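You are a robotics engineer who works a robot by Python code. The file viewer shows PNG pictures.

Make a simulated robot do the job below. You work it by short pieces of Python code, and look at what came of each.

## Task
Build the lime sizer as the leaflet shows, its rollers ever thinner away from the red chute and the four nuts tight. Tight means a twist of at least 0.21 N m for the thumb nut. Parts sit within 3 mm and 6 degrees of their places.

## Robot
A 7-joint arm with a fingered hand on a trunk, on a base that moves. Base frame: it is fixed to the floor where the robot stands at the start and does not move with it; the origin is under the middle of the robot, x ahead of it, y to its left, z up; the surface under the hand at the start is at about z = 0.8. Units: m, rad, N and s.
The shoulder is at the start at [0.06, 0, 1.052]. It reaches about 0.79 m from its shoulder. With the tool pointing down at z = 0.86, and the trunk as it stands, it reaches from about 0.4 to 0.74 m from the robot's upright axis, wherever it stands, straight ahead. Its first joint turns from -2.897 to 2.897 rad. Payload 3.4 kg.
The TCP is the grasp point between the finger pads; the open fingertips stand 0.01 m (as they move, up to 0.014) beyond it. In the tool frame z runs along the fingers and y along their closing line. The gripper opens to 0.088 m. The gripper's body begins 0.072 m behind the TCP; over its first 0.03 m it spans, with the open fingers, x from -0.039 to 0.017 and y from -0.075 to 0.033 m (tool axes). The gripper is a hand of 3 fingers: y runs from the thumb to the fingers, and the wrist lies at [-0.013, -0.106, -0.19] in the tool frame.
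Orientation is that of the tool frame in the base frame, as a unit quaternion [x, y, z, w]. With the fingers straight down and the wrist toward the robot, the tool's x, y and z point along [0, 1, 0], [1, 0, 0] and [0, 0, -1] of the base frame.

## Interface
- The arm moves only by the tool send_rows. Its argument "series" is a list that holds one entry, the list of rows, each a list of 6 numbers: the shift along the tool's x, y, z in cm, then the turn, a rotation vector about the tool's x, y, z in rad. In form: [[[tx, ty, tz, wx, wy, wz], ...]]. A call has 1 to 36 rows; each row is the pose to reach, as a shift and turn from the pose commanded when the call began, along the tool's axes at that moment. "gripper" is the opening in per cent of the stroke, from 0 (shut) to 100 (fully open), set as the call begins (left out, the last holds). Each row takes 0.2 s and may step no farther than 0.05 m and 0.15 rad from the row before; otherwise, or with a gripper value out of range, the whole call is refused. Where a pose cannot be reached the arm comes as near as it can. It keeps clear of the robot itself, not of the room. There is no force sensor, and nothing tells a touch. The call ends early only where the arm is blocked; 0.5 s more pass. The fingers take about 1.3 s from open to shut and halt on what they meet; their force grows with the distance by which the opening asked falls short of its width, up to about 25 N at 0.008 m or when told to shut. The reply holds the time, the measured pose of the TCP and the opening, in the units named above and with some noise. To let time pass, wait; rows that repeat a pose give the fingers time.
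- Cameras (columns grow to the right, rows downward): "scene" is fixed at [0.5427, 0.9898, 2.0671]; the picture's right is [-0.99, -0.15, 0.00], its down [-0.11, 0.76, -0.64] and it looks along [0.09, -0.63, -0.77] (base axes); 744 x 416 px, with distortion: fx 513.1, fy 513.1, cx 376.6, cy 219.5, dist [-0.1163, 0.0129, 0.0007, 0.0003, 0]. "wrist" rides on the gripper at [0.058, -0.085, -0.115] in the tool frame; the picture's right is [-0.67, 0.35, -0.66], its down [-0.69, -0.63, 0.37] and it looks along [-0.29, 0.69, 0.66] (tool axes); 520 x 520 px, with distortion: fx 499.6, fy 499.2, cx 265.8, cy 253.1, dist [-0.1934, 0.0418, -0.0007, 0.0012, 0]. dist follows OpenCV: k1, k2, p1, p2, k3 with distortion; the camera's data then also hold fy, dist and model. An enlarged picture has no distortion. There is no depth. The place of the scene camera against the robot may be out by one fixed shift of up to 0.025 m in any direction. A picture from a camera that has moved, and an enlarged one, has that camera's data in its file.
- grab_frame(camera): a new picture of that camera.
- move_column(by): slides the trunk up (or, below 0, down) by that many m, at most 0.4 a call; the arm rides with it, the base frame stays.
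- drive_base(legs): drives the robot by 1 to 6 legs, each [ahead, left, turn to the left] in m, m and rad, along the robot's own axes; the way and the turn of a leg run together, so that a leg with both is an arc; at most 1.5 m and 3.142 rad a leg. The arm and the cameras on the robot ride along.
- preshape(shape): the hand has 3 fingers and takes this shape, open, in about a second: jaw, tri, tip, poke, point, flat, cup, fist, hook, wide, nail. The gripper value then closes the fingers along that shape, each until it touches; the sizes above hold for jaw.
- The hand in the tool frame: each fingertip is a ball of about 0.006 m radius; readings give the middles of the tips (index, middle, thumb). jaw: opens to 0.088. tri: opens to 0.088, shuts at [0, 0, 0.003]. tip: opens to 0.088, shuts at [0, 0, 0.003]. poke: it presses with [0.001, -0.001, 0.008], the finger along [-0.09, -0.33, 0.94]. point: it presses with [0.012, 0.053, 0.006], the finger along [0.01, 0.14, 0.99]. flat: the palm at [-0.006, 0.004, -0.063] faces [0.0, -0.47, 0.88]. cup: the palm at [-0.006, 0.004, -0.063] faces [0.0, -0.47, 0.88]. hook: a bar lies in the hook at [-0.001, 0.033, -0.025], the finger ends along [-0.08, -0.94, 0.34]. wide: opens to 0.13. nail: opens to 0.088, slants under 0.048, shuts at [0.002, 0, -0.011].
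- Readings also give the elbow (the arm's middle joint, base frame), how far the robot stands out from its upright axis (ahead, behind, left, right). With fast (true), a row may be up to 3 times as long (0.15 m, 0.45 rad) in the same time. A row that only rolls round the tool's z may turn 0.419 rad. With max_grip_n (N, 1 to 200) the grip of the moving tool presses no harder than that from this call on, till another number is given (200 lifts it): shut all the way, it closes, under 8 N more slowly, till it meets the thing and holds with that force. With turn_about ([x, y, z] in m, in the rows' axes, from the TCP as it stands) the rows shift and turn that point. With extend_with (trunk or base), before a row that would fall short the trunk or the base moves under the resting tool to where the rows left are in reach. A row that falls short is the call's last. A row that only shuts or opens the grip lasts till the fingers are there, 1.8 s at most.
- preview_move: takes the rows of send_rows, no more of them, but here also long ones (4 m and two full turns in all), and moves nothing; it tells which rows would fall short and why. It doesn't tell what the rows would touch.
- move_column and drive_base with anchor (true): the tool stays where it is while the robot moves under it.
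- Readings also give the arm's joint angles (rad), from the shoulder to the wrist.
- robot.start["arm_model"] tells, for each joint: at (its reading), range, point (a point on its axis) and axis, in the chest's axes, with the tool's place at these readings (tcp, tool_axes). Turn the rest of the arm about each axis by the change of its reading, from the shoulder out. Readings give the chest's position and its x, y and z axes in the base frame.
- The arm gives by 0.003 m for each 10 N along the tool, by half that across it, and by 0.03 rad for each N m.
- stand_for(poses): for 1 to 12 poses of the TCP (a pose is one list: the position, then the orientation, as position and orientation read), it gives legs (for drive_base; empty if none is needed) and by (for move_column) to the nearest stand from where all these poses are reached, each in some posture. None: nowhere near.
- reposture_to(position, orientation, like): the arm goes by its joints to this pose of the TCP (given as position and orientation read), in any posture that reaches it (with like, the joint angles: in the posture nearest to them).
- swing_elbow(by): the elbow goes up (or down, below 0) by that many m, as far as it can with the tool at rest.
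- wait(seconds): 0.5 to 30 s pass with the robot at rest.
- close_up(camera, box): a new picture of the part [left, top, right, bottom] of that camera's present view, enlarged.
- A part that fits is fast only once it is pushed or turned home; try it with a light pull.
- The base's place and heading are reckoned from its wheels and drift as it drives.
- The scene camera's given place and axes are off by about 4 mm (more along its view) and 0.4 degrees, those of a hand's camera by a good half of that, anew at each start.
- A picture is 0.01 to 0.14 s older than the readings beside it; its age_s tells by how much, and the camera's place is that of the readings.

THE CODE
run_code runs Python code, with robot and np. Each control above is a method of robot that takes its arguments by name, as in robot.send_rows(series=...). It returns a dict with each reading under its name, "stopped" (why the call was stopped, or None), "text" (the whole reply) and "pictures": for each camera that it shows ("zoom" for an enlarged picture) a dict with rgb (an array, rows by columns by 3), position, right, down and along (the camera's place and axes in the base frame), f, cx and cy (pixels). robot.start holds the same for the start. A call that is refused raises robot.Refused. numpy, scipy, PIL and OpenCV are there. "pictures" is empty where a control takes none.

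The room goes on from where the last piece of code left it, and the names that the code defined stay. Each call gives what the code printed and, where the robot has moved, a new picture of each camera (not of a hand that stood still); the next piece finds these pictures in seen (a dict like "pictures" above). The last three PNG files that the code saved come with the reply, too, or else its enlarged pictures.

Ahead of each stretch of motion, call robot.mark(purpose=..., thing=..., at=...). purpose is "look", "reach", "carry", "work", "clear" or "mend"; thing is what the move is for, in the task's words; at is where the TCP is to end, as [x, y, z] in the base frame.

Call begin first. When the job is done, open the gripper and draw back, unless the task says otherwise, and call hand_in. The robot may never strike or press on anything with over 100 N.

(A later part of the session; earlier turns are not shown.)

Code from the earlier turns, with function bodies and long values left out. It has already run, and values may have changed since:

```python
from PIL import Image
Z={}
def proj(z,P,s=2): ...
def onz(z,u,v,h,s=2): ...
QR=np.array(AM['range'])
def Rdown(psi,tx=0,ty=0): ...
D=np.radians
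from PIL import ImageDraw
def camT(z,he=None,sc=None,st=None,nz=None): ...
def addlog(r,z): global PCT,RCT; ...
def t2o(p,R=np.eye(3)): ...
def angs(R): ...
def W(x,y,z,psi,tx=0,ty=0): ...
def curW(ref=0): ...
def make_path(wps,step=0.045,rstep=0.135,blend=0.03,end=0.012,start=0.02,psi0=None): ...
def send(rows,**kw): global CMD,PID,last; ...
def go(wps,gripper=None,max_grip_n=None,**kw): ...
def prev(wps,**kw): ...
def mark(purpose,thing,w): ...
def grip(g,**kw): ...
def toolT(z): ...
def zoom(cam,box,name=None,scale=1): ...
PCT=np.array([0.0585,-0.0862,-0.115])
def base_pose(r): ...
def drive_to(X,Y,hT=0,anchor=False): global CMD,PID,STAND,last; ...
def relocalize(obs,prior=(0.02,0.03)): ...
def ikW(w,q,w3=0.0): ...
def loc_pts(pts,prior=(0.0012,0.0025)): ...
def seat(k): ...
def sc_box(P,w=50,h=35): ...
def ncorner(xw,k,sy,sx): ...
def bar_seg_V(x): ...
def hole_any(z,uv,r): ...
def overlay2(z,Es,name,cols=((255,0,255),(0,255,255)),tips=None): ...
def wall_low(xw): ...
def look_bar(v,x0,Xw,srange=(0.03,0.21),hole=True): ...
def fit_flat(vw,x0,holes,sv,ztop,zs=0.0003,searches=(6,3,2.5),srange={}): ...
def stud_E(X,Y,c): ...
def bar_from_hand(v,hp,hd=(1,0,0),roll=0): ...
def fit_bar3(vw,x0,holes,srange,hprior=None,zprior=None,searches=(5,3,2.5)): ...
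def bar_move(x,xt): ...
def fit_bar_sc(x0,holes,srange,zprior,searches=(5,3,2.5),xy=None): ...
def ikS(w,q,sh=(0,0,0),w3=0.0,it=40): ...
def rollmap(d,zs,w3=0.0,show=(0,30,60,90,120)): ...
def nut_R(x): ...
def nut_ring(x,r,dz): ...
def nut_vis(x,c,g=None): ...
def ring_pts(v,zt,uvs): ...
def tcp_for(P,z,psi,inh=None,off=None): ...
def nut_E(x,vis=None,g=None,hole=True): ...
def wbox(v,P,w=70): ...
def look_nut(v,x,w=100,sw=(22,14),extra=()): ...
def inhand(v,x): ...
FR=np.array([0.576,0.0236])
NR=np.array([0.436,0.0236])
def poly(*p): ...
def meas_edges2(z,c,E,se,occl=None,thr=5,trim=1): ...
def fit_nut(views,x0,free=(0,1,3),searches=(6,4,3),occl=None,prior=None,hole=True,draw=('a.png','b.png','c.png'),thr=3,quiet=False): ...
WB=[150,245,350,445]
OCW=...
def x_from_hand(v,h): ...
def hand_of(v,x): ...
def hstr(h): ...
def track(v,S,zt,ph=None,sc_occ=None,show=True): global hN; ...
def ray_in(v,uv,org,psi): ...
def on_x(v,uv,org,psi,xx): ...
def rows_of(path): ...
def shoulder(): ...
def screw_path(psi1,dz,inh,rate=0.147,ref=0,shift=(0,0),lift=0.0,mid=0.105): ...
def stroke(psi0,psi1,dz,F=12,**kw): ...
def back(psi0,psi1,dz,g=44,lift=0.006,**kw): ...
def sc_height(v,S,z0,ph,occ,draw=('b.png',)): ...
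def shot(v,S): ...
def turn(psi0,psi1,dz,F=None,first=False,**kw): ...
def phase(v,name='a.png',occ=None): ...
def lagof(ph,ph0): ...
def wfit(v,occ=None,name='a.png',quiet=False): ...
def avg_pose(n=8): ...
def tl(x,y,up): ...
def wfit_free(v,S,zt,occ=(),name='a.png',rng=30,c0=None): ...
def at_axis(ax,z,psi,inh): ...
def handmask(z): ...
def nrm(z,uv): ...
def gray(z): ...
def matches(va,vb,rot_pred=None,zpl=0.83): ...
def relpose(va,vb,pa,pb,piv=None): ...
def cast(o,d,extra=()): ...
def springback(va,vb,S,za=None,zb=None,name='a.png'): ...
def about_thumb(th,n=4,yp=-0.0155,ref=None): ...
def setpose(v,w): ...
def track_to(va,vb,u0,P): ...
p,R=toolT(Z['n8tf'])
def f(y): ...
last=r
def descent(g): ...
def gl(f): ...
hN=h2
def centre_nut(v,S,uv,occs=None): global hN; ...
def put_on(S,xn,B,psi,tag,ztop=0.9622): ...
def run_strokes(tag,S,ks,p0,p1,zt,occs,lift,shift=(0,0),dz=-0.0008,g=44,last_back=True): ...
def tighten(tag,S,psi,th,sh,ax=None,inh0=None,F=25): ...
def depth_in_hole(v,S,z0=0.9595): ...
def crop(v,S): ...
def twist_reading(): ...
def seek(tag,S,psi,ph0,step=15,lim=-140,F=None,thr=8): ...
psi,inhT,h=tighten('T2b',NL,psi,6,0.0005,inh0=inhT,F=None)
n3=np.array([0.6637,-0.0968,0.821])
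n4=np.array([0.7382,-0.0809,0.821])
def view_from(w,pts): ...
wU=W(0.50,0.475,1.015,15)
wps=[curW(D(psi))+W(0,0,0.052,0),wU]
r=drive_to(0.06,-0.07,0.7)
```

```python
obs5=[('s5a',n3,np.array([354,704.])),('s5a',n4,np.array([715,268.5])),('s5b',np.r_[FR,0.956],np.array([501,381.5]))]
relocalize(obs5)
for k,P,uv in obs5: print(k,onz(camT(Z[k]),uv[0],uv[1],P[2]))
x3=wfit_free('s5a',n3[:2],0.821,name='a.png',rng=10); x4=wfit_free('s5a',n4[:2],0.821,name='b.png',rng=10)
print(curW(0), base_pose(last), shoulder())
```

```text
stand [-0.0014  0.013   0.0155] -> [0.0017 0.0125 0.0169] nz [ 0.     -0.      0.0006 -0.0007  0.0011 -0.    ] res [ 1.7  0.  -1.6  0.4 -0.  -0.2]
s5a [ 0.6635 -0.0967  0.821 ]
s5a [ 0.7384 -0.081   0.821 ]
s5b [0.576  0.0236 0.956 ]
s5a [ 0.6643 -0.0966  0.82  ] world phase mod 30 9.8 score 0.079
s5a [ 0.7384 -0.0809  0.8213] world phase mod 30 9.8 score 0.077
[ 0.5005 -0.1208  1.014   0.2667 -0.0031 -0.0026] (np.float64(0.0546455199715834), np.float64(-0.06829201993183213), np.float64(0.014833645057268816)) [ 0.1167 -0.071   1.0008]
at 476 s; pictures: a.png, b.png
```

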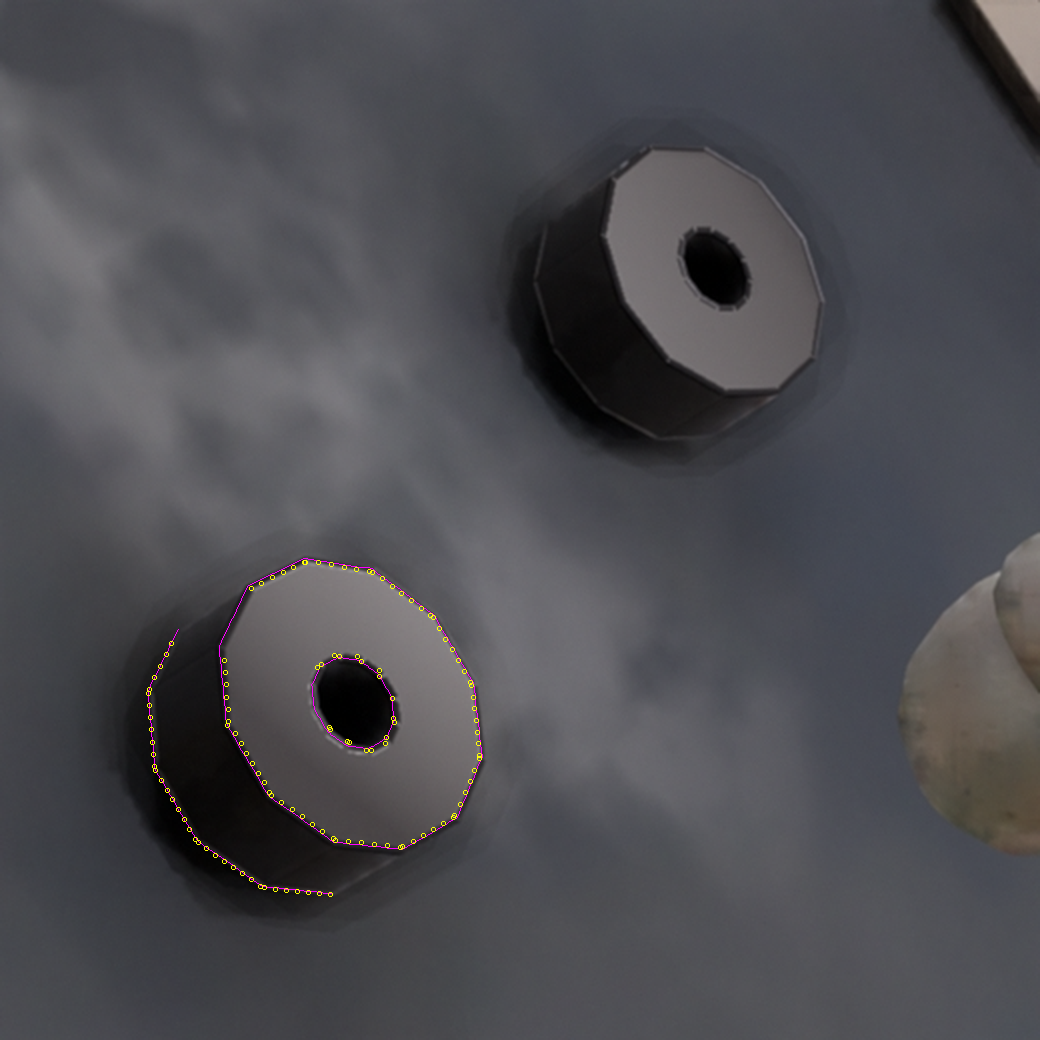

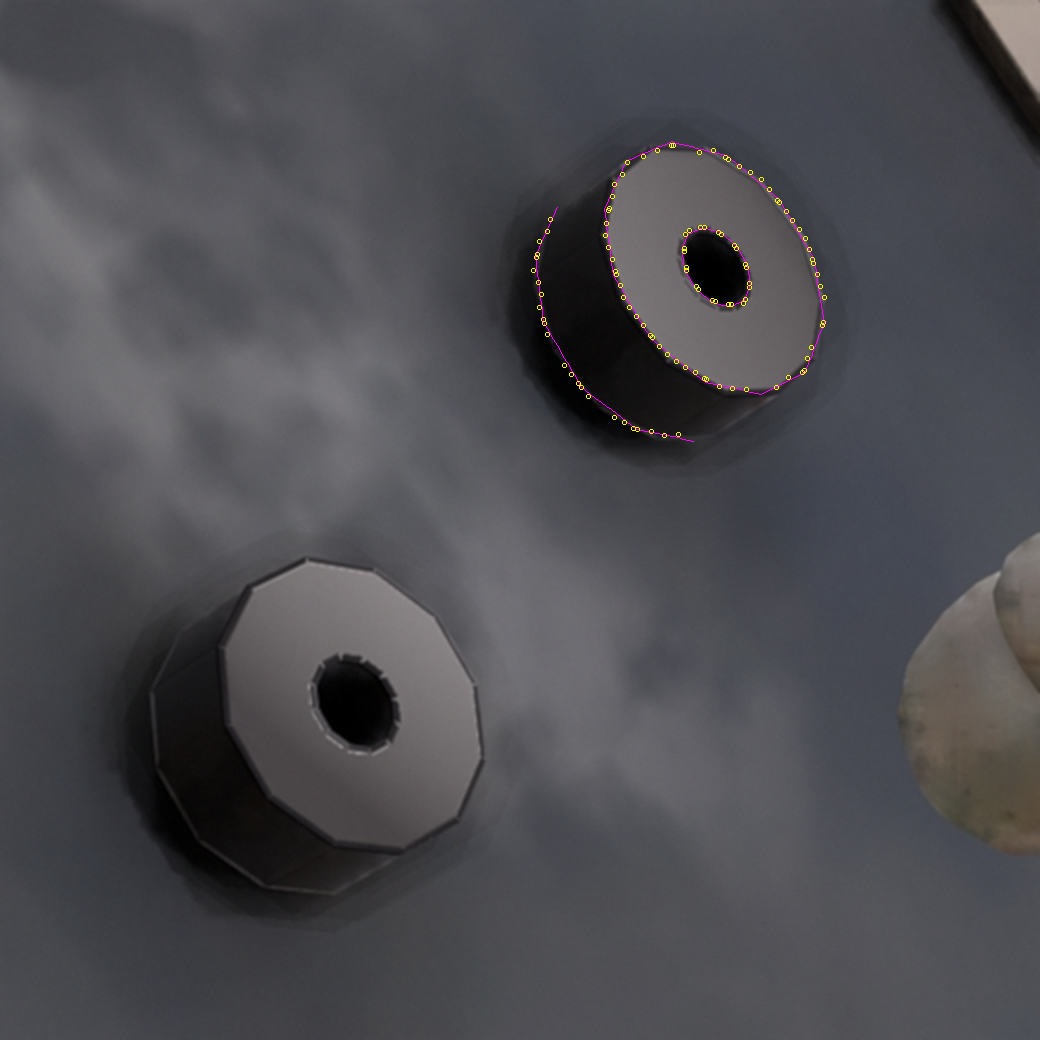

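```python
CMD=list(t2o(np.array([0.4995,-0.1208,1.0145]),Rdown(D(15.15))))
OFF=np.array([0.0005,0.0,-0.0003]); INH=np.array([-0.002,-0.0012,0])
g3=tcp_for(np.array([0.6637,-0.0967]),0.8158,24.8)
wps=[g3+W(0,0,0.075,0),g3+W(0,0,0.032,0)]
prev(wps,blend=0.04)
mark('reach','third thumb nut',g3)
r=go(wps,blend=0.04,end=0.012)
Z['p3']=zoom('wrist',[0,0,520,520]); c=camT(Z['p3']); print(proj(c,n3,1)); Image.fromarray(Z['p3']['rgb']).resize((1040,1040)).save('a.png')
```

```text
8 rows: every row is in reach
fingertips at the last pose, as now bent (base frame): [[0.586, -0.364, 0.845], [0.587, -0.378, 0.846], [0.523, -0.369, 0.847]]
8 rows
t 477.8 stopped None meas [ 0.6667 -0.0916  0.848 ] [24.77 -0.16  0.  ] cmd [ 0.6635 -0.0944  0.8481] [24.8  0.   0. ] gap 0.0494 q [0.117, 0.672, -0.089, 1.499, 0.82, 0.559, -1.21] trunk 0.115
cam in tool [ 0.0591 -0.0869 -0.1138] [ 0.0038 -0.0006 -0.0027]
[[210.2465 364.3956]]
at 478 s; pictures: scene, wrist, a.png
```

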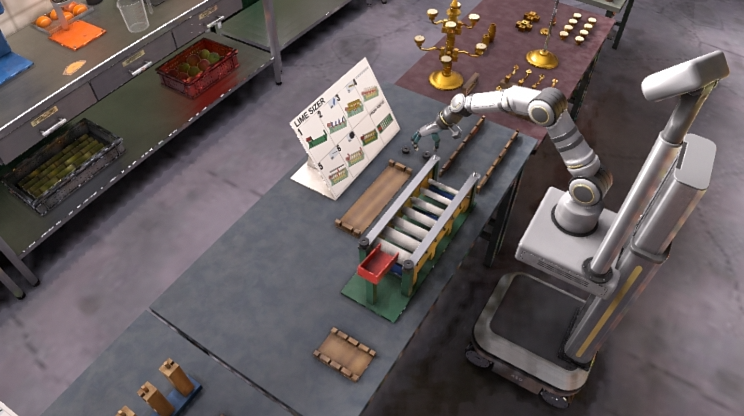

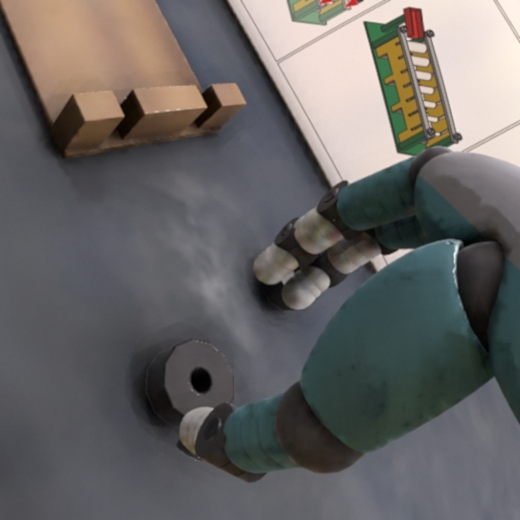

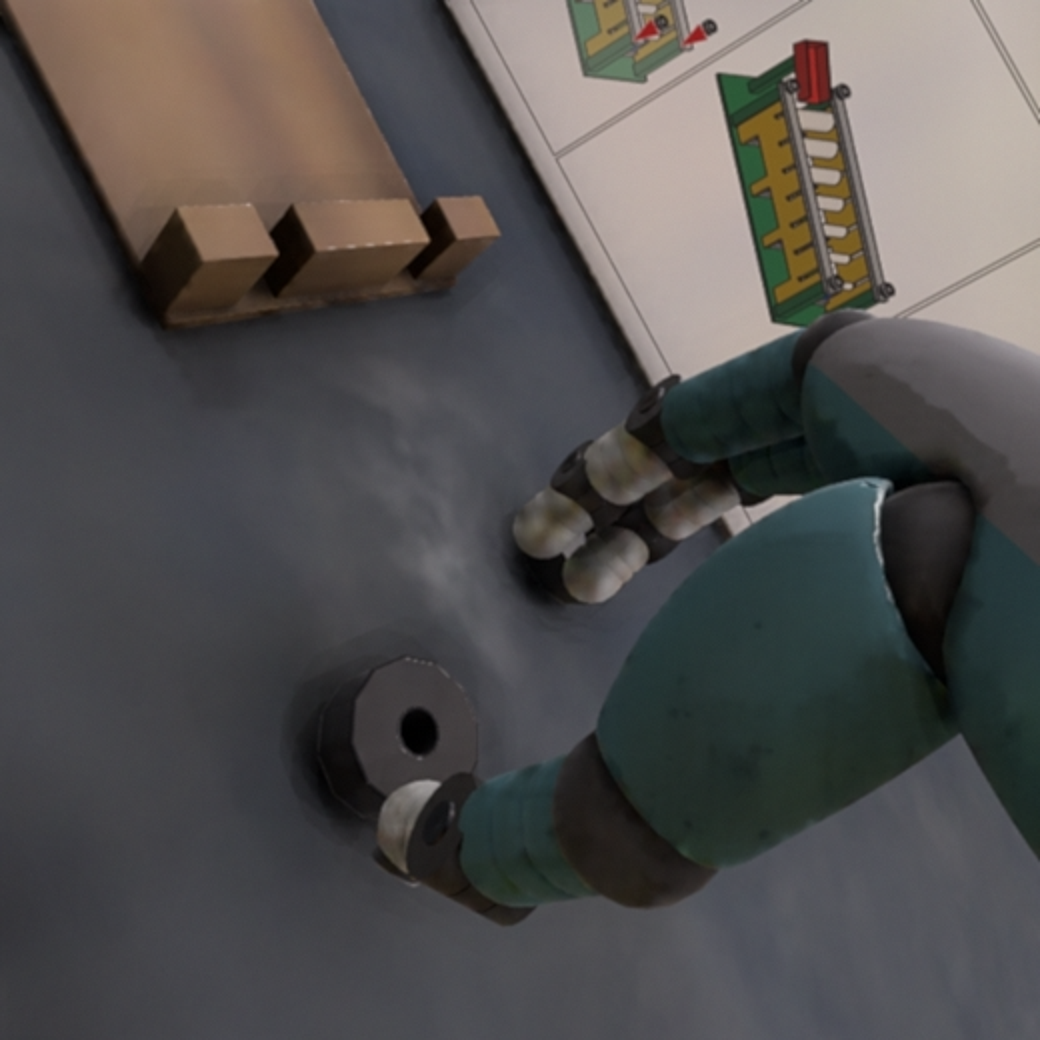

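```python
Z['p3z']=zoom('wrist',[140,300,270,430])
x=wfit_free('p3z',n3[:2],0.821,name='a.png',rng=16,occ=[np.array([(190,520),(190,400),(330,385),(520,360),(520,520)],float)])
print(hstr(hand_of('p3z',x))); p,R=toolT(Z['p3z']); print('tool',p,np.degrees(angs(R)),'tool-cmd',p-curW(D(25))[:3], 'nut',x[:3])
```

```text
Traceback (most recent call last):
  File "code237", line 3, in <module>
    x=wfit_free('p3z',n3[:2],0.821,name='a.png',rng=16,occ=[np.array([(190,520),(190,400),(330,385),(520,360),(520,520)],float)])
  File "code198", line 11, in wfit_free
    x=fit_nut([v],x,free=(0,1,2,3),occl={v:list(occ)},searches=(4,3,3),prior=[0.0002,0.0002,0.0002,0.3,0.03,0.03],quiet=True,draw=(name,),thr=2)
  File "code179", line 14, in fit_nut
    M={v:meas_edges2(Z[v],C[v],nut_E(x,VS[v],hole=hole),max(2.5,se*SCL[v]/7),occl=(occl or {}).get(v),thr=thr,trim=1) for v in views}
         ~~~~~~~~~~~^^^^^^^^^^^^^^^^^^^^^^^^^^^^^^^^^^^^^^^^^^^^^^^^^^^^^^^^^^^^^^^^^^^^^^^^^^^^^^^^^^^^^^^^^^^^^^^^^
  File "code179", line 6, in meas_edges2
    if len(px): px=px[[cv2.pointPolygonTest(oc,(float(a),float(b)),True)<-3 for a,b in px]]
                       ~~~~~~~~~~~~~~~~~~~~^^^^^^^^^^^^^^^^^^^^^^^^^^^^^
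cv2.error: OpenCV(4.12.0) /io/opencv/modules/imgproc/src/geometry.cpp:105: error: (-215:Assertion failed) total >= 0 && (depth == CV_32S || depth == CV_32F) in function 'pointPolygonTest'
at 478 s; pictures: 742_zoom.png
```

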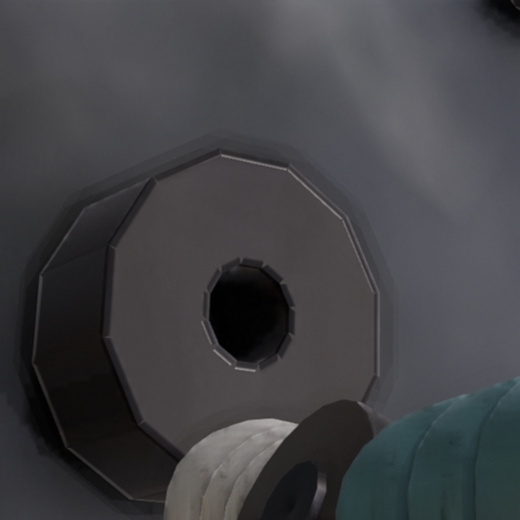

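```python
x=wfit_free('p3z',n3[:2],0.821,name='a.png',rng=16,occ=[np.array([(160,520),(175,455),(240,415),(345,395),(520,360),(520,520)],np.float32)])
print(hstr(hand_of('p3z',x))); p,R=toolT(Z['p3z']); print('tool',p,np.degrees(angs(R)),'tool-cmd',p-curW(D(25))[:3], 'nut',x[:3])
ut=hole_any(Z['p3z'],(498,628),(88,108)); print(ut,onz(camT(Z['p3z']),ut[0],ut[1],0.821))
```

```text
p3z [ 0.6641 -0.0974  0.8194] world phase mod 30 9.3 score 0.079
in hand [-5.1 -4.7 27.5] axis [-0.   0.2] phase 105.7
tool [ 0.6661 -0.0908  0.847 ] [25.0285 -0.2409 -0.011 ] tool-cmd [ 0.0026  0.0036 -0.0011] nut [ 0.6641 -0.0974  0.8194]
[498.2297 627.845 ] [ 0.6629 -0.097   0.821 ]
at 478 s; pictures: a.png
```

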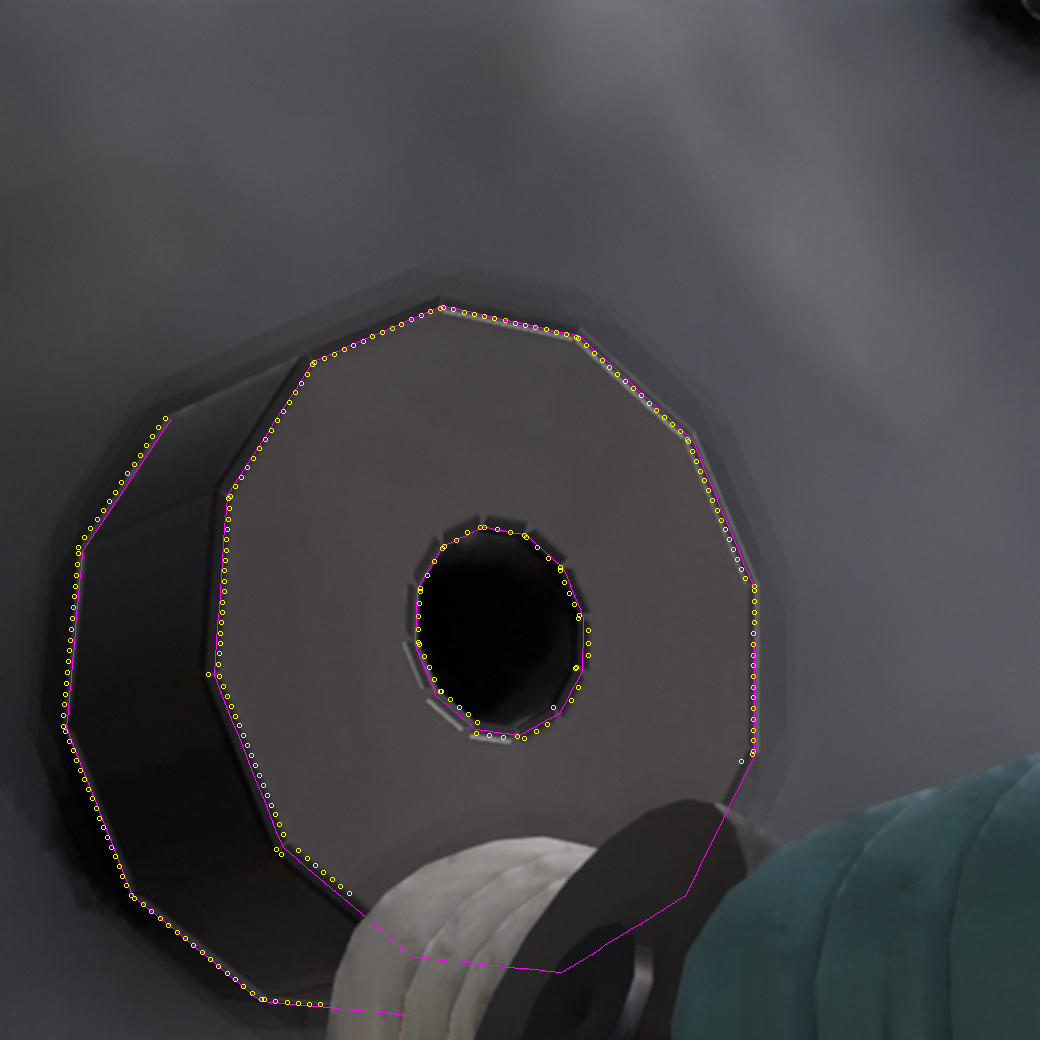

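```python
OFF=np.array([0.003,0.0038,-0.0004])
g3=tcp_for(np.array([0.6637,-0.0967]),0.8158,24.5); c=curW(D(25)); d=g3-c
path=[c+d*np.r_[a,a,b,a,0,0] for a,b in ((0.6,0.25),(1,0.55),(1,0.82),(1,1))]
mark('reach','third thumb nut',g3)
r=send(rows_of(path)); assert not r['stopped']
r=grip(0,max_grip_n=12); print(r['fingertips'])
Z['g3']=zoom('wrist',WB); x=wfit_free('g3',n3[:2],0.821,occ=OCW,name='a.png'); h=hand_of('g3',x); print(hstr(h)); print(hstr(hN))
```

```text
t 479.2 stopped None meas [ 0.6624 -0.0959  0.8152] [24.77 -0.16  0.  ] cmd [ 0.661  -0.0982  0.8162] [24.5  0.   0. ] gap 0.0494 q [0.171, 0.726, -0.03, 1.524, 0.874, 0.494, -1.307] trunk 0.115
t 481.2 stopped None meas [ 0.6624 -0.0959  0.8153] [24.77 -0.16  0.  ] cmd [ 0.661  -0.0982  0.8162] [24.5  0.   0. ] gap 0.0231 q [0.171, 0.726, -0.03, 1.524, 0.874, 0.494, -1.307] trunk 0.115
[[0.0057, 0.0153, 0.0035], [-0.0087, 0.0162, 0.004], [0.0003, -0.0188, 0.0015]]
cam in tool [ 0.0591 -0.085  -0.1155] [ 0.0032  0.0018 -0.0014]
g3 [ 0.6638 -0.0983  0.821 ] world phase mod 30 8.6 score 0.079
in hand [-3.5 -1.5 -4.9] axis [-0.1  0.3] phase 106.3
in hand [-1.5 -1.4 -6. ] axis [0. 1.] phase 15.8
at 481 s; pictures: scene, wrist, a.png
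```

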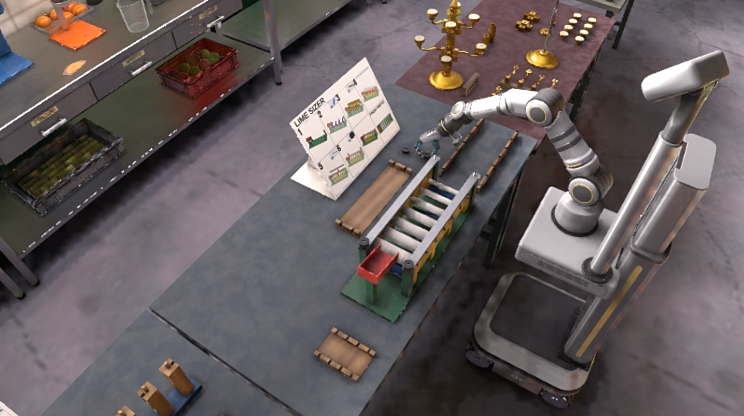

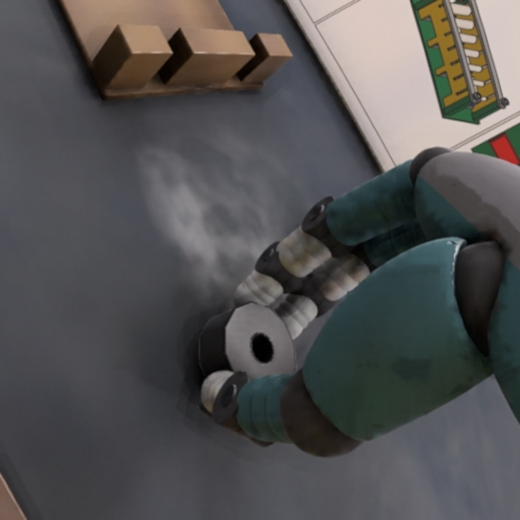

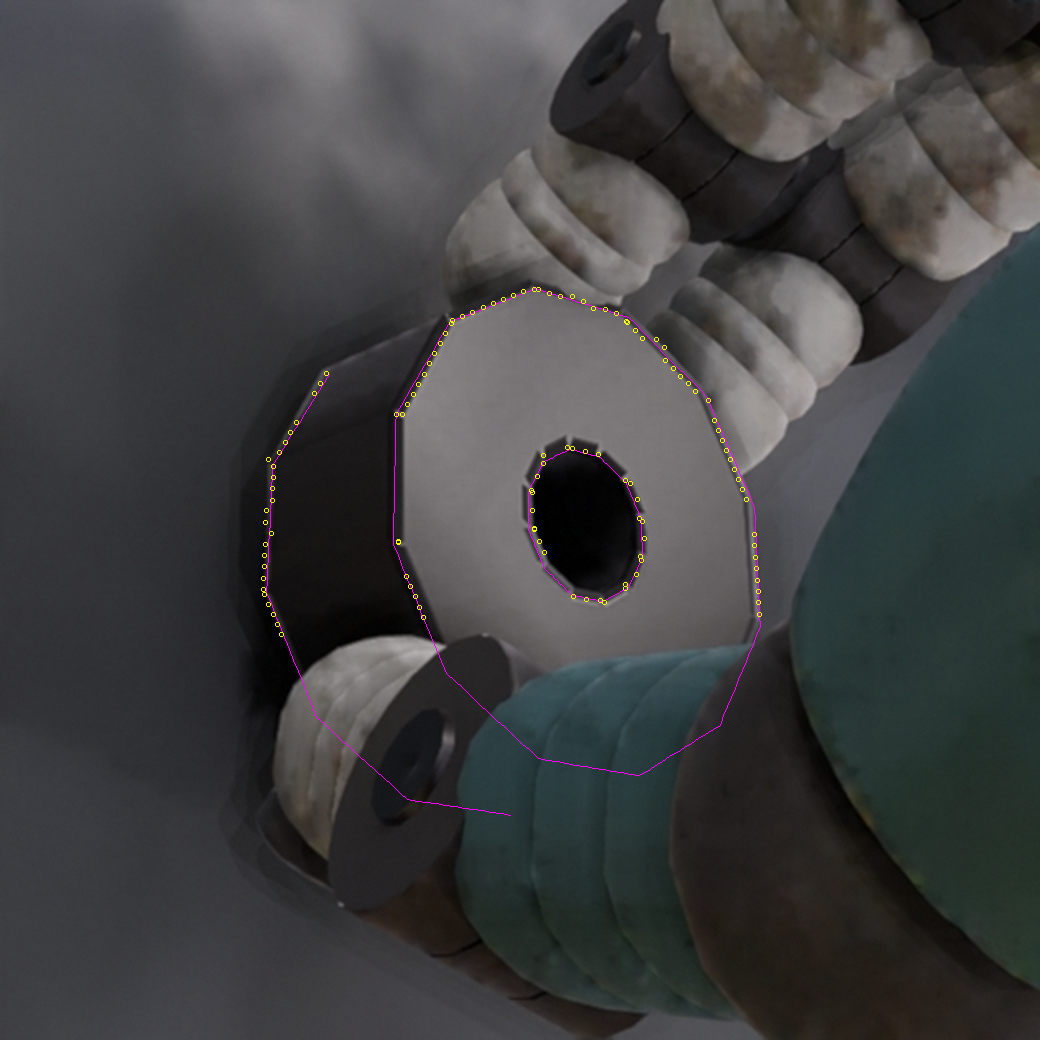

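```python
hN=h; print([ (j['range']) for j in robot.start['arm_model']['joints']] if isinstance(robot.start['arm_model'],dict) and 'joints' in robot.start['arm_model'] else QR)
def sweep(S,p0,p1,z=0.956,via=None):
    q=np.array(last['joint angles']); wps=(via or [])+[tcp_for(S,z,p0)]
    for w in make_path(wps,psi0=25): o=ikW(w,q,0.0); q=o[0]
    for ps in np.arange(p0,p1-1,-5):
        o=ikW(tcp_for(S,z,ps),q,0.0); dq=np.abs(o[0]-q).max(); q=o[0]
        if int(p0-ps)%15==0 or o[1]>1e-4: print(ps,np.round(q,2),'dq %.2f'%dq,'' if o[1]<1e-4 else 'ERR %.4f'%o[1])
sweep(FR,135,-120,via=[g3+W(0,0,0.18,0)])
```

```text
[[-2.8623  2.8623]
 [-1.4661  2.0595]
 [-2.5656  2.5656]
 [ 0.0349  2.5656]
 [-2.8623  2.8623]
 [-2.0071  2.0071]
 [-3.002   3.002 ]]
135 [ 0.01  0.9   0.09  0.74  0.43  1.91 -2.22] dq 0.00 
120 [ 0.03  0.77  0.05  0.97  0.53  1.72 -2.07] dq 0.07 
105 [ 0.04  0.64  0.02  1.17  0.61  1.53 -1.93] dq 0.06 
90 [ 0.05  0.53  0.01  1.36  0.66  1.34 -1.78] dq 0.06 
75 [ 0.05  0.42  0.    1.52  0.7   1.14 -1.62] dq 0.07 
60 [ 0.03  0.32  0.    1.66  0.7   0.94 -1.42] dq 0.07 
45 [-0.01  0.23  0.    1.77  0.66  0.75 -1.16] dq 0.10 
30 [-0.06  0.17  0.    1.86  0.5   0.57 -0.79] dq 0.14 
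15 [-0.13  0.13  0.    1.9   0.15  0.47 -0.22] dq 0.21 
0 [-0.21  0.13 -0.    1.91 -0.29  0.49  0.44] dq 0.21 
-15 [-0.28  0.16 -0.    1.87 -0.58  0.63  0.95] dq 0.15 
-30 [-0.34  0.21 -0.    1.8  -0.69  0.81  1.29] dq 0.10 
-45 [-0.38  0.29 -0.    1.69 -0.72  1.01  1.53] dq 0.07 
-60 [-0.41  0.39 -0.    1.56 -0.69  1.21  1.73] dq 0.07 
-75 [-0.42  0.5  -0.01  1.4  -0.64  1.4   1.9 ] dq 0.06 
-90 [-0.42  0.61 -0.03  1.22 -0.57  1.59  2.05] dq 0.06 
-105 [-0.41  0.73 -0.06  1.03 -0.47  1.77  2.2 ] dq 0.07 
-120 [-0.39  0.87 -0.11  0.81 -0.36  1.95  2.36] dq 0.08
at 481 s; pictures: none, as the robot has not moved
```

```python
P0f,P1f=125,-108
inh=np.r_[-0.003,-0.002,0]
tg=tcp_for(FR,0.988,P0f,inh=inh)
c=curW(D(25))
wps=[c+W(0,0,0.05,0),W(0.635,-0.06,0.995,80),tg+W(0,0,0.007,-3),tg]
prev(wps,blend=[0.03,0.05,0.012],start=0.012,end=0.008)
mark('carry','third thumb nut',tcp_for(FR,0.957,P0f,inh=inh))
r=go(wps,blend=[0.03,0.05,0.012],start=0.012,end=0.008); print(r['fingertips'])
v='c3'; Z[v]=zoom('wrist',[0,0,520,520]); Z[v+'w']=zoom('wrist',WB); Z[v+'z']=zoom('wrist',[120,230,380,490]); Z[v+'s']=zoom('scene',sc_box(np.r_[FR,0.972],24,15))
print(proj(camT(Z[v+'z']),np.r_[FR,0.956]))
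Image.fromarray(Z[v+'z']['rgb']).resize((1040,1040),Image.BICUBIC).save('a.png'); Image.fromarray(Z[v+'s']['rgb']).save('b.png')
```

```text
18 rows: every row is in reach
fingertips at the last pose, as now bent (base frame): [[0.509, -0.212, 0.986], [0.524, -0.207, 0.985], [0.521, -0.244, 0.987]]
18 rows
t 485.9 stopped None meas [0.5696 0.0216 0.988 ] [125.13   0.13  -0.22] cmd [0.5694 0.0197 0.9884] [125.   0.   0.] gap 0.0223 q [0.079, 0.813, 0.199, 0.803, 0.424, 1.847, -2.033] trunk 0.115
[[0.0057, 0.0153, 0.0035], [-0.0101, 0.0163, 0.0034], [0.0003, -0.0188, 0.0015]]
cam in tool [ 0.0588 -0.084  -0.1146] [-0.0009 -0.0004 -0.0024]
[[326.1419 588.5448]]
at 486 s; pictures: scene, wrist, a.png, b.png
```

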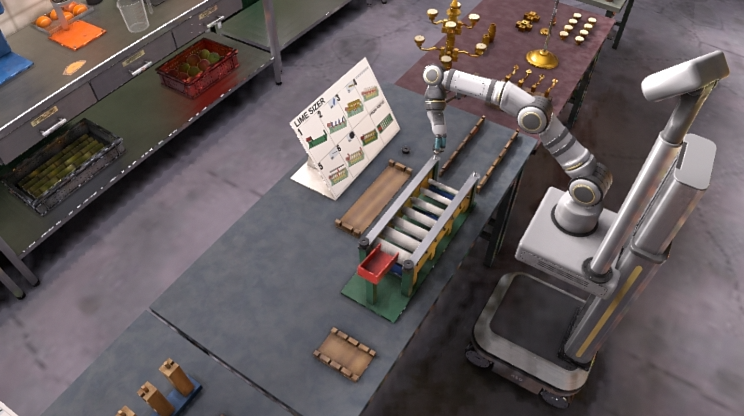

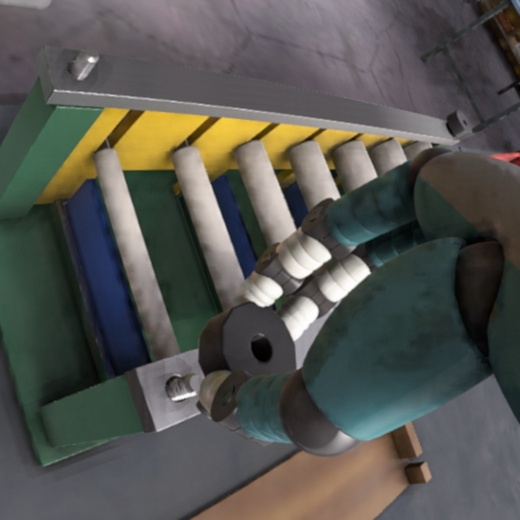

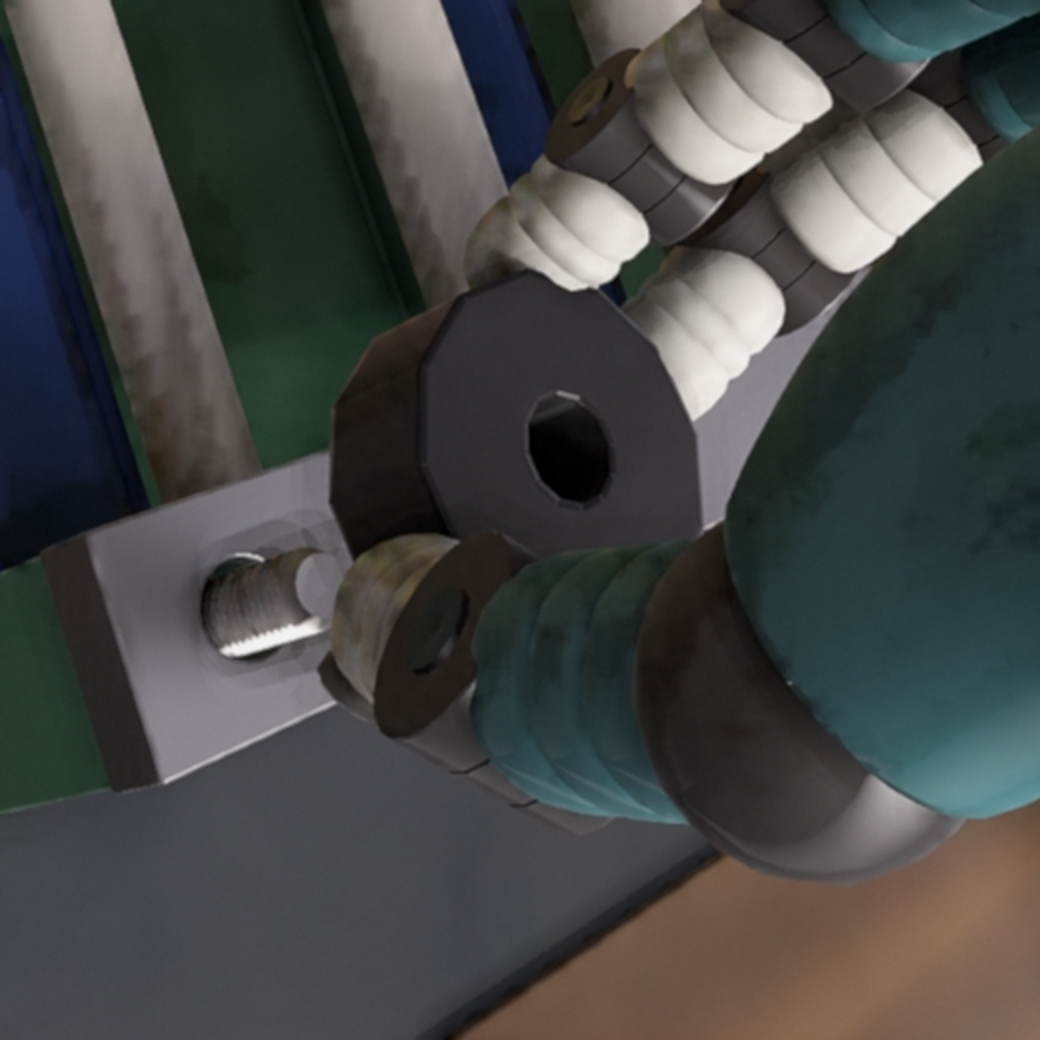

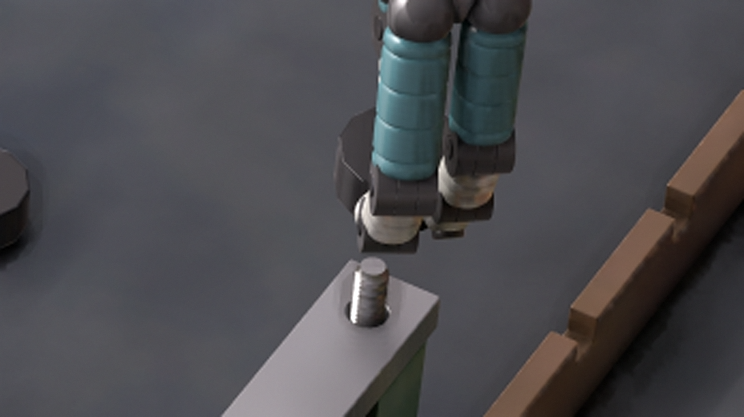

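```python
Z['c3y']=zoom('wrist',[140,340,230,430]); Z['c3n']=zoom('wrist',[45,20,135,110])
def circ(S,z,r,n=24): return np.array([np.r_[S+r*np.array([np.cos(a),np.sin(a)]),z] for a in np.linspace(0,2*np.pi,n+1)])
def draw_stud(v,S,name):
    im=Image.fromarray(Z[v]['rgb']).resize((1040,1040),Image.BICUBIC); d=ImageDraw.Draw(im); c=camT(Z[v])
    for z_,r_ in ((0.956,0.0031),(0.942,0.0052)):
        for u in proj(c,circ(S,z_,r_)): d.ellipse([u[0]-1.5,u[1]-1.5,u[0]+1.5,u[1]+1.5],fill=(255,0,255))
    im.save(name); print(v,proj(c,np.r_[S,0.956]))
draw_stud('c3y',FR,'a.png'); draw_stud('c3n',NR,'b.png')
```

```text
c3y [[672.3626 491.1214]]
c3n [[560.9415 386.7049]]
at 486 s; pictures: a.png, b.png
```

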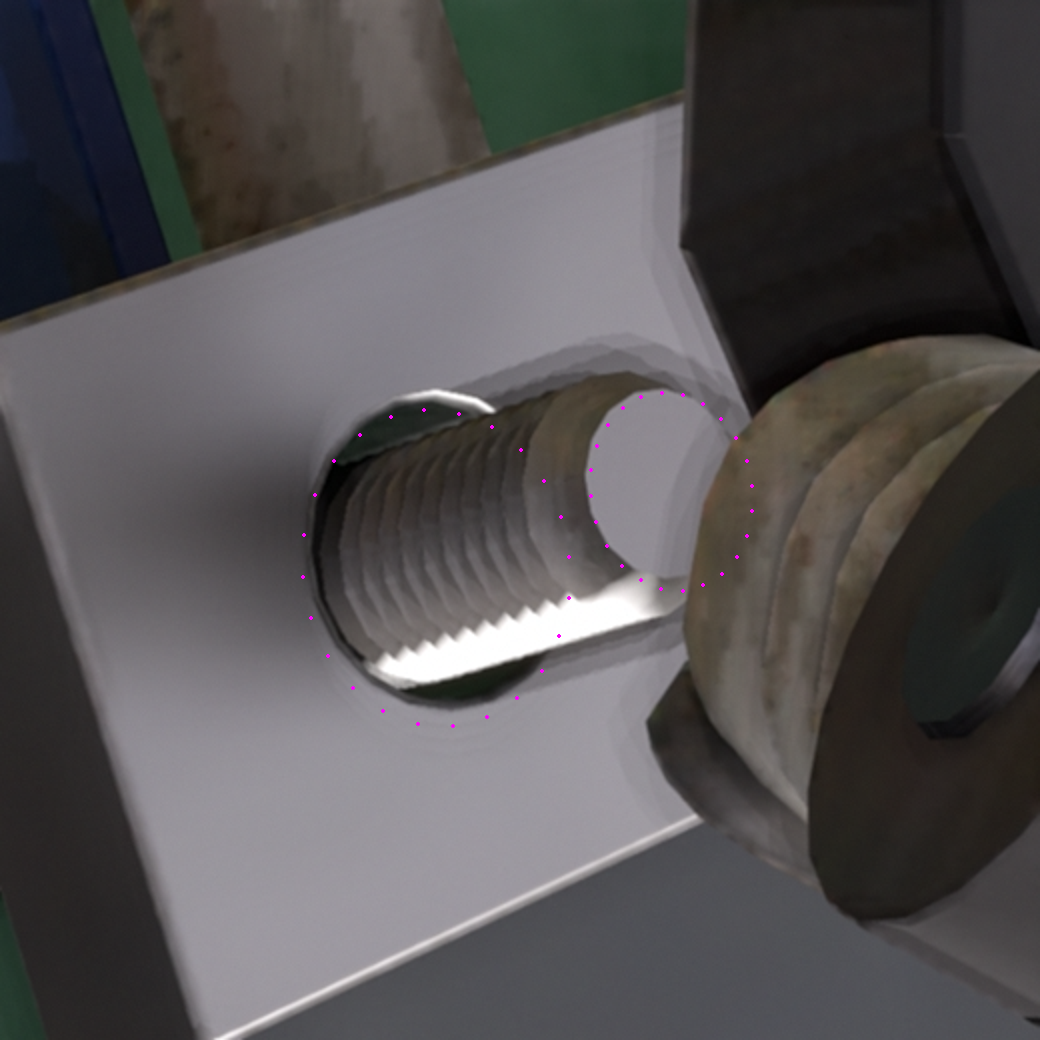

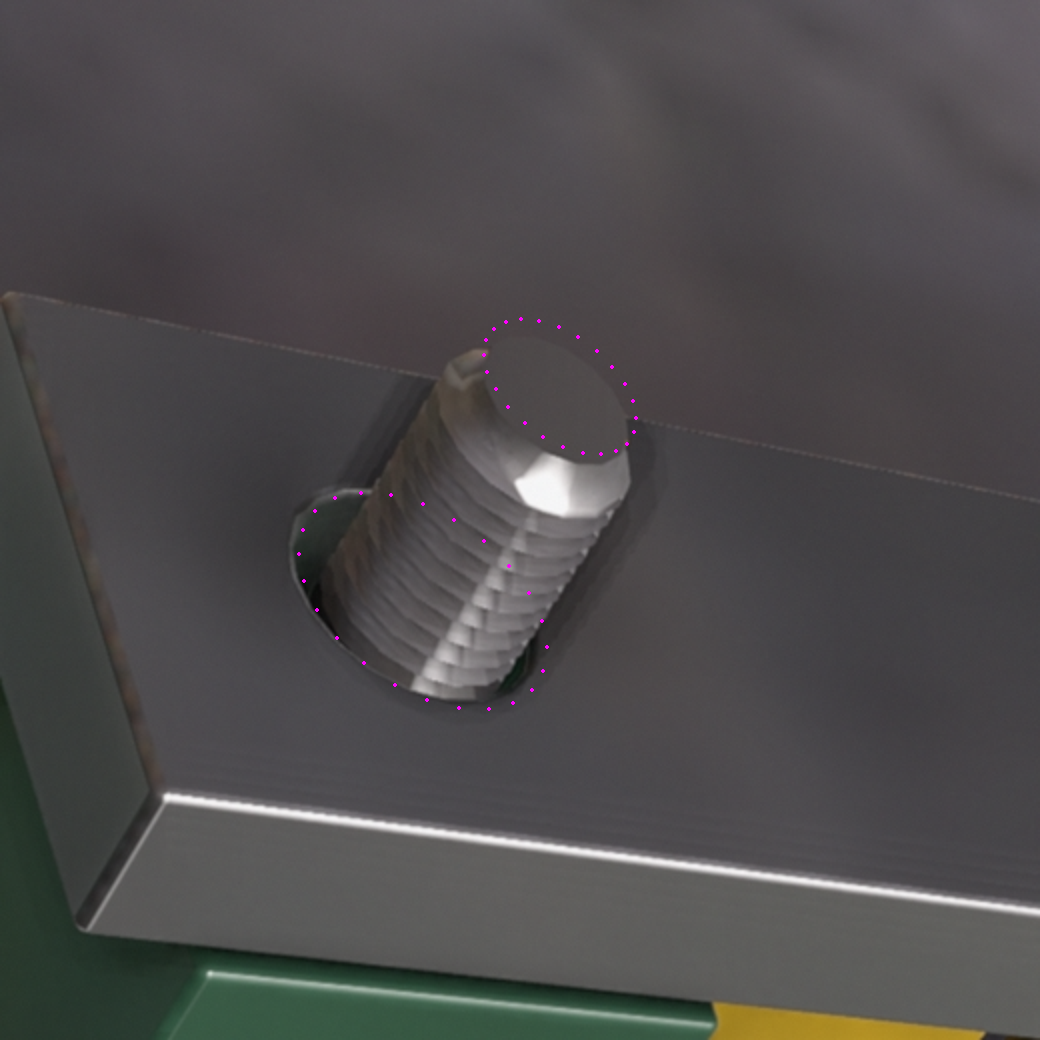

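```python
loc_pts([('c3y',np.r_[FR,0.956],np.array([664.,483])),('c3n',np.r_[NR,0.956],np.array([557.,398]))])
v='c3'
x=wfit(v+'w',name='a.png'); print('wrist only',x[:3])
x=fit_nut([v+'w'],x,free=range(6),occl={v+'w':OCW},searches=(8,5,3,3),prior=[0.001,0.001,0.001,0.3,0.03,0.03],draw=('a.png',)); print(x[:3],hstr(hand_of(v,x)))
xw=x.copy()
cs=camT(Z[v+'s']); print('stud in scene',proj(cs,np.r_[FR,0.956],1))
im=Image.fromarray(Z[v+'s']['rgb']).resize((1488,832),Image.BICUBIC); d=ImageDraw.Draw(im)
for a,b in nut_E(x,nut_vis(x,cs)): d.line([tuple(u) for u in proj(cs,np.array([a,b]))],fill=(255,0,255))
for u in proj(cs,circ(FR,0.956,0.003)): d.point(tuple(u),fill=(0,255,0))
im.save('b.png')
```

```text
nz [ 0.0003 -0.0004  0.0009 -0.      0.0008 -0.0004] res [-0.   0.1  0.1 -0.1]
c3w in hand [-3.2 -1.5 -4.7] axis [-0.3 -0.2] phase 105.5 world phase mod 30 19.7 score 0.119
wrist only [0.572  0.0235 0.9932]
nut [0.5718 0.024  0.9928] [110.8   0.1   0.2] rms 0.91 146
[0.5718 0.024  0.9928] in hand [-3.4 -1.  -4.3] axis [-0.4 -0.4] phase 104.3
stud in scene [[371.7541 265.5491]]
at 486 s; pictures: a.png, b.png
```

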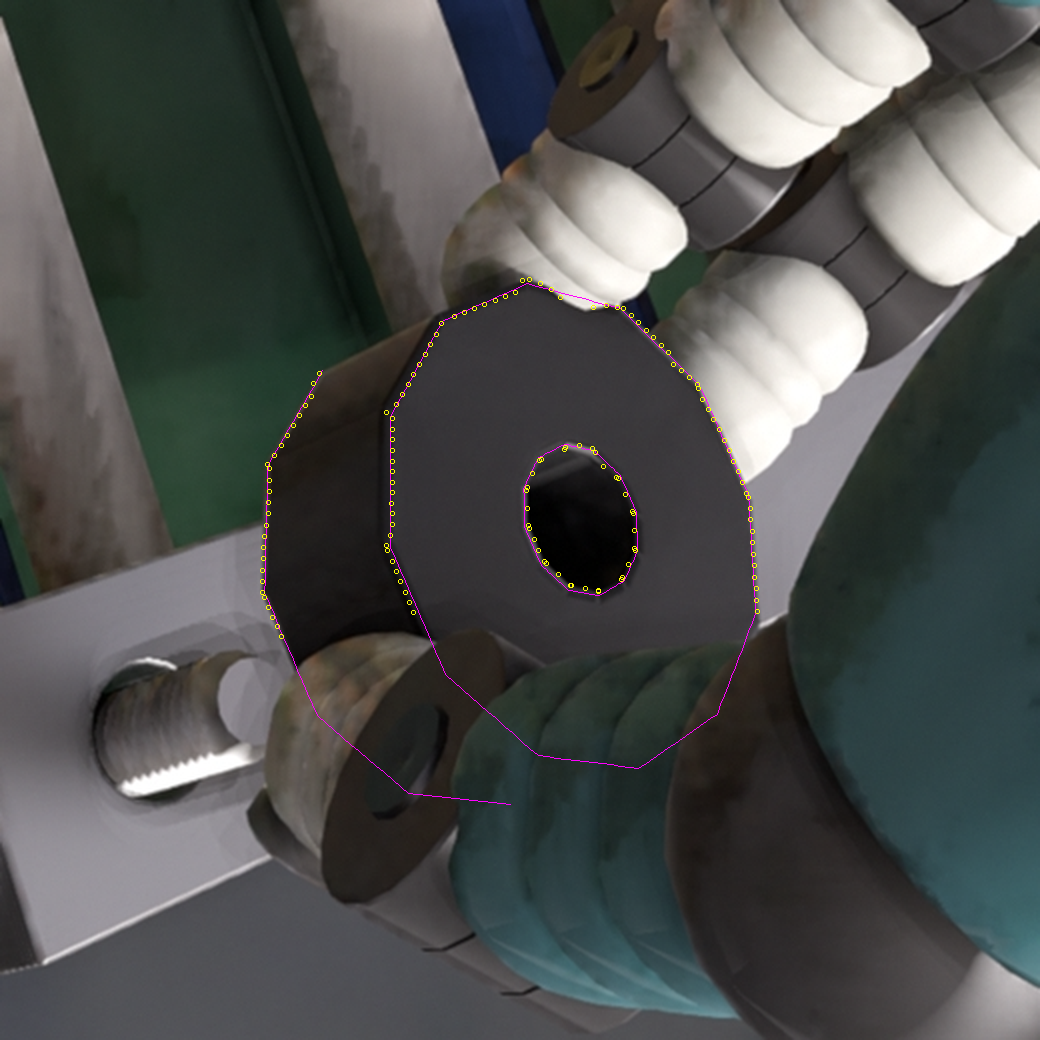

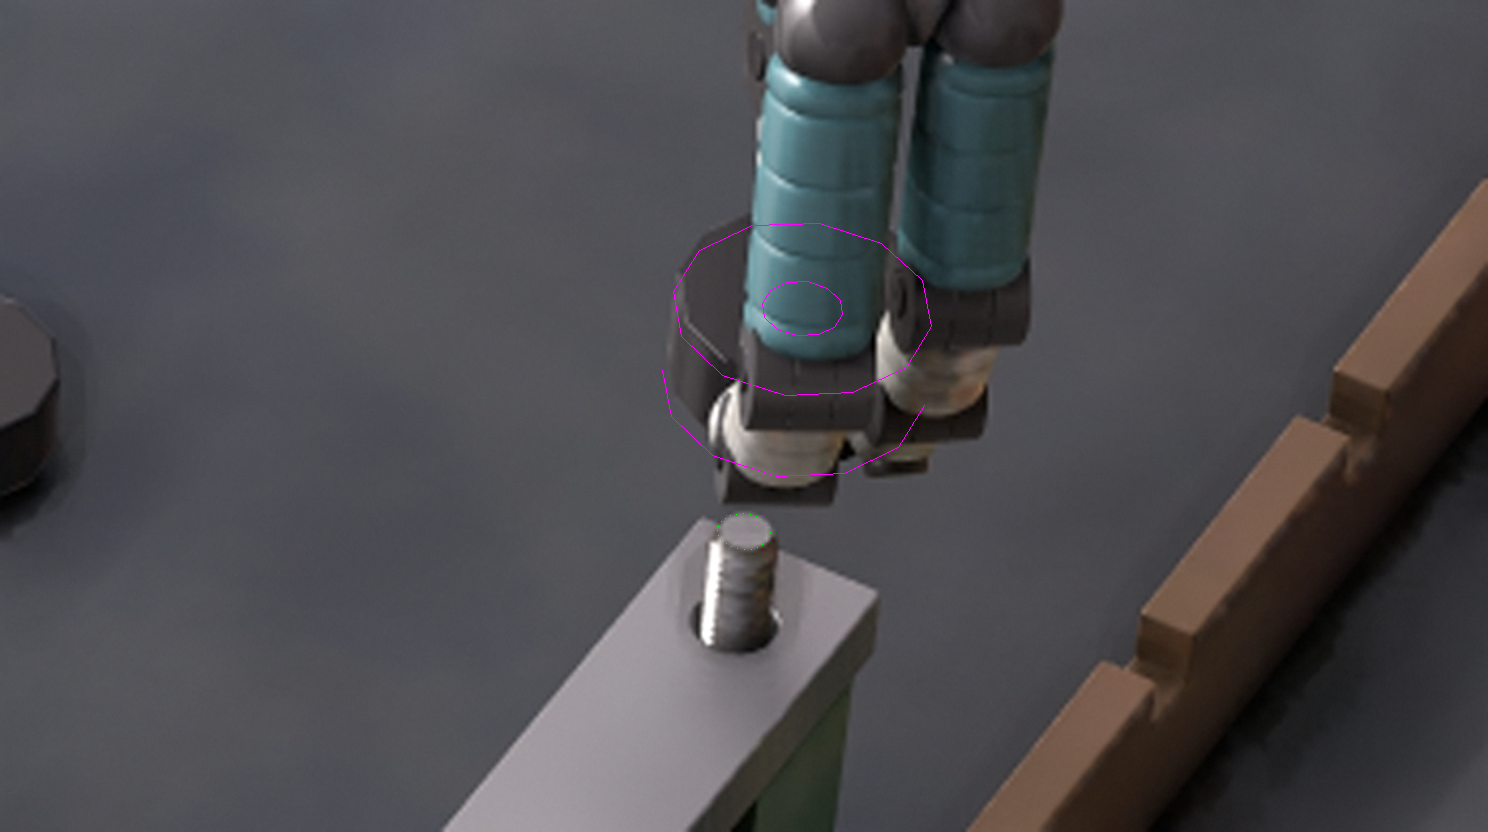

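```python
oc3=[np.array([(376,0),(372,160),(369,188),(354,200),(352,260),(560,260),(560,0)],np.float32)]
ray_=(xw[:3]-camT(Z[v+'w'])['position']); ray_/=np.linalg.norm(ray_)
x=xw.copy(); x[:3]-=ray_*0.002; x[4:]=0
x=fit_nut([v+'w',v+'s'],x,free=range(6),occl={v+'w':OCW,v+'s':oc3},searches=(6,4,3,3),prior=[0.001,0.001,0.001,0.3,0.03,0.03],draw=('a.png','b.png'))
print(x[:3],hstr(hand_of(v,x))); B=x[:3]-nut_R(x)[:,2]*0.017; p,R=toolT(Z[v]); print('bottom',B,'minus stud',B[:2]-FR,'tool-cmd',p-curW(angs(R)[0])[:3])
```

```text
nut [0.5719 0.0228 0.9942] [109.8  -1.   -0.5] rms 1.0 168
[0.5719 0.0228 0.9942] in hand [-2.7 -2.  -5.7] axis [-0.5  0.9] phase 105.3
bottom [0.572  0.0225 0.9772] minus stud [-0.004  -0.0011] tool-cmd [-0.0008  0.0031  0.0001]
at 486 s; pictures: a.png, b.png
```

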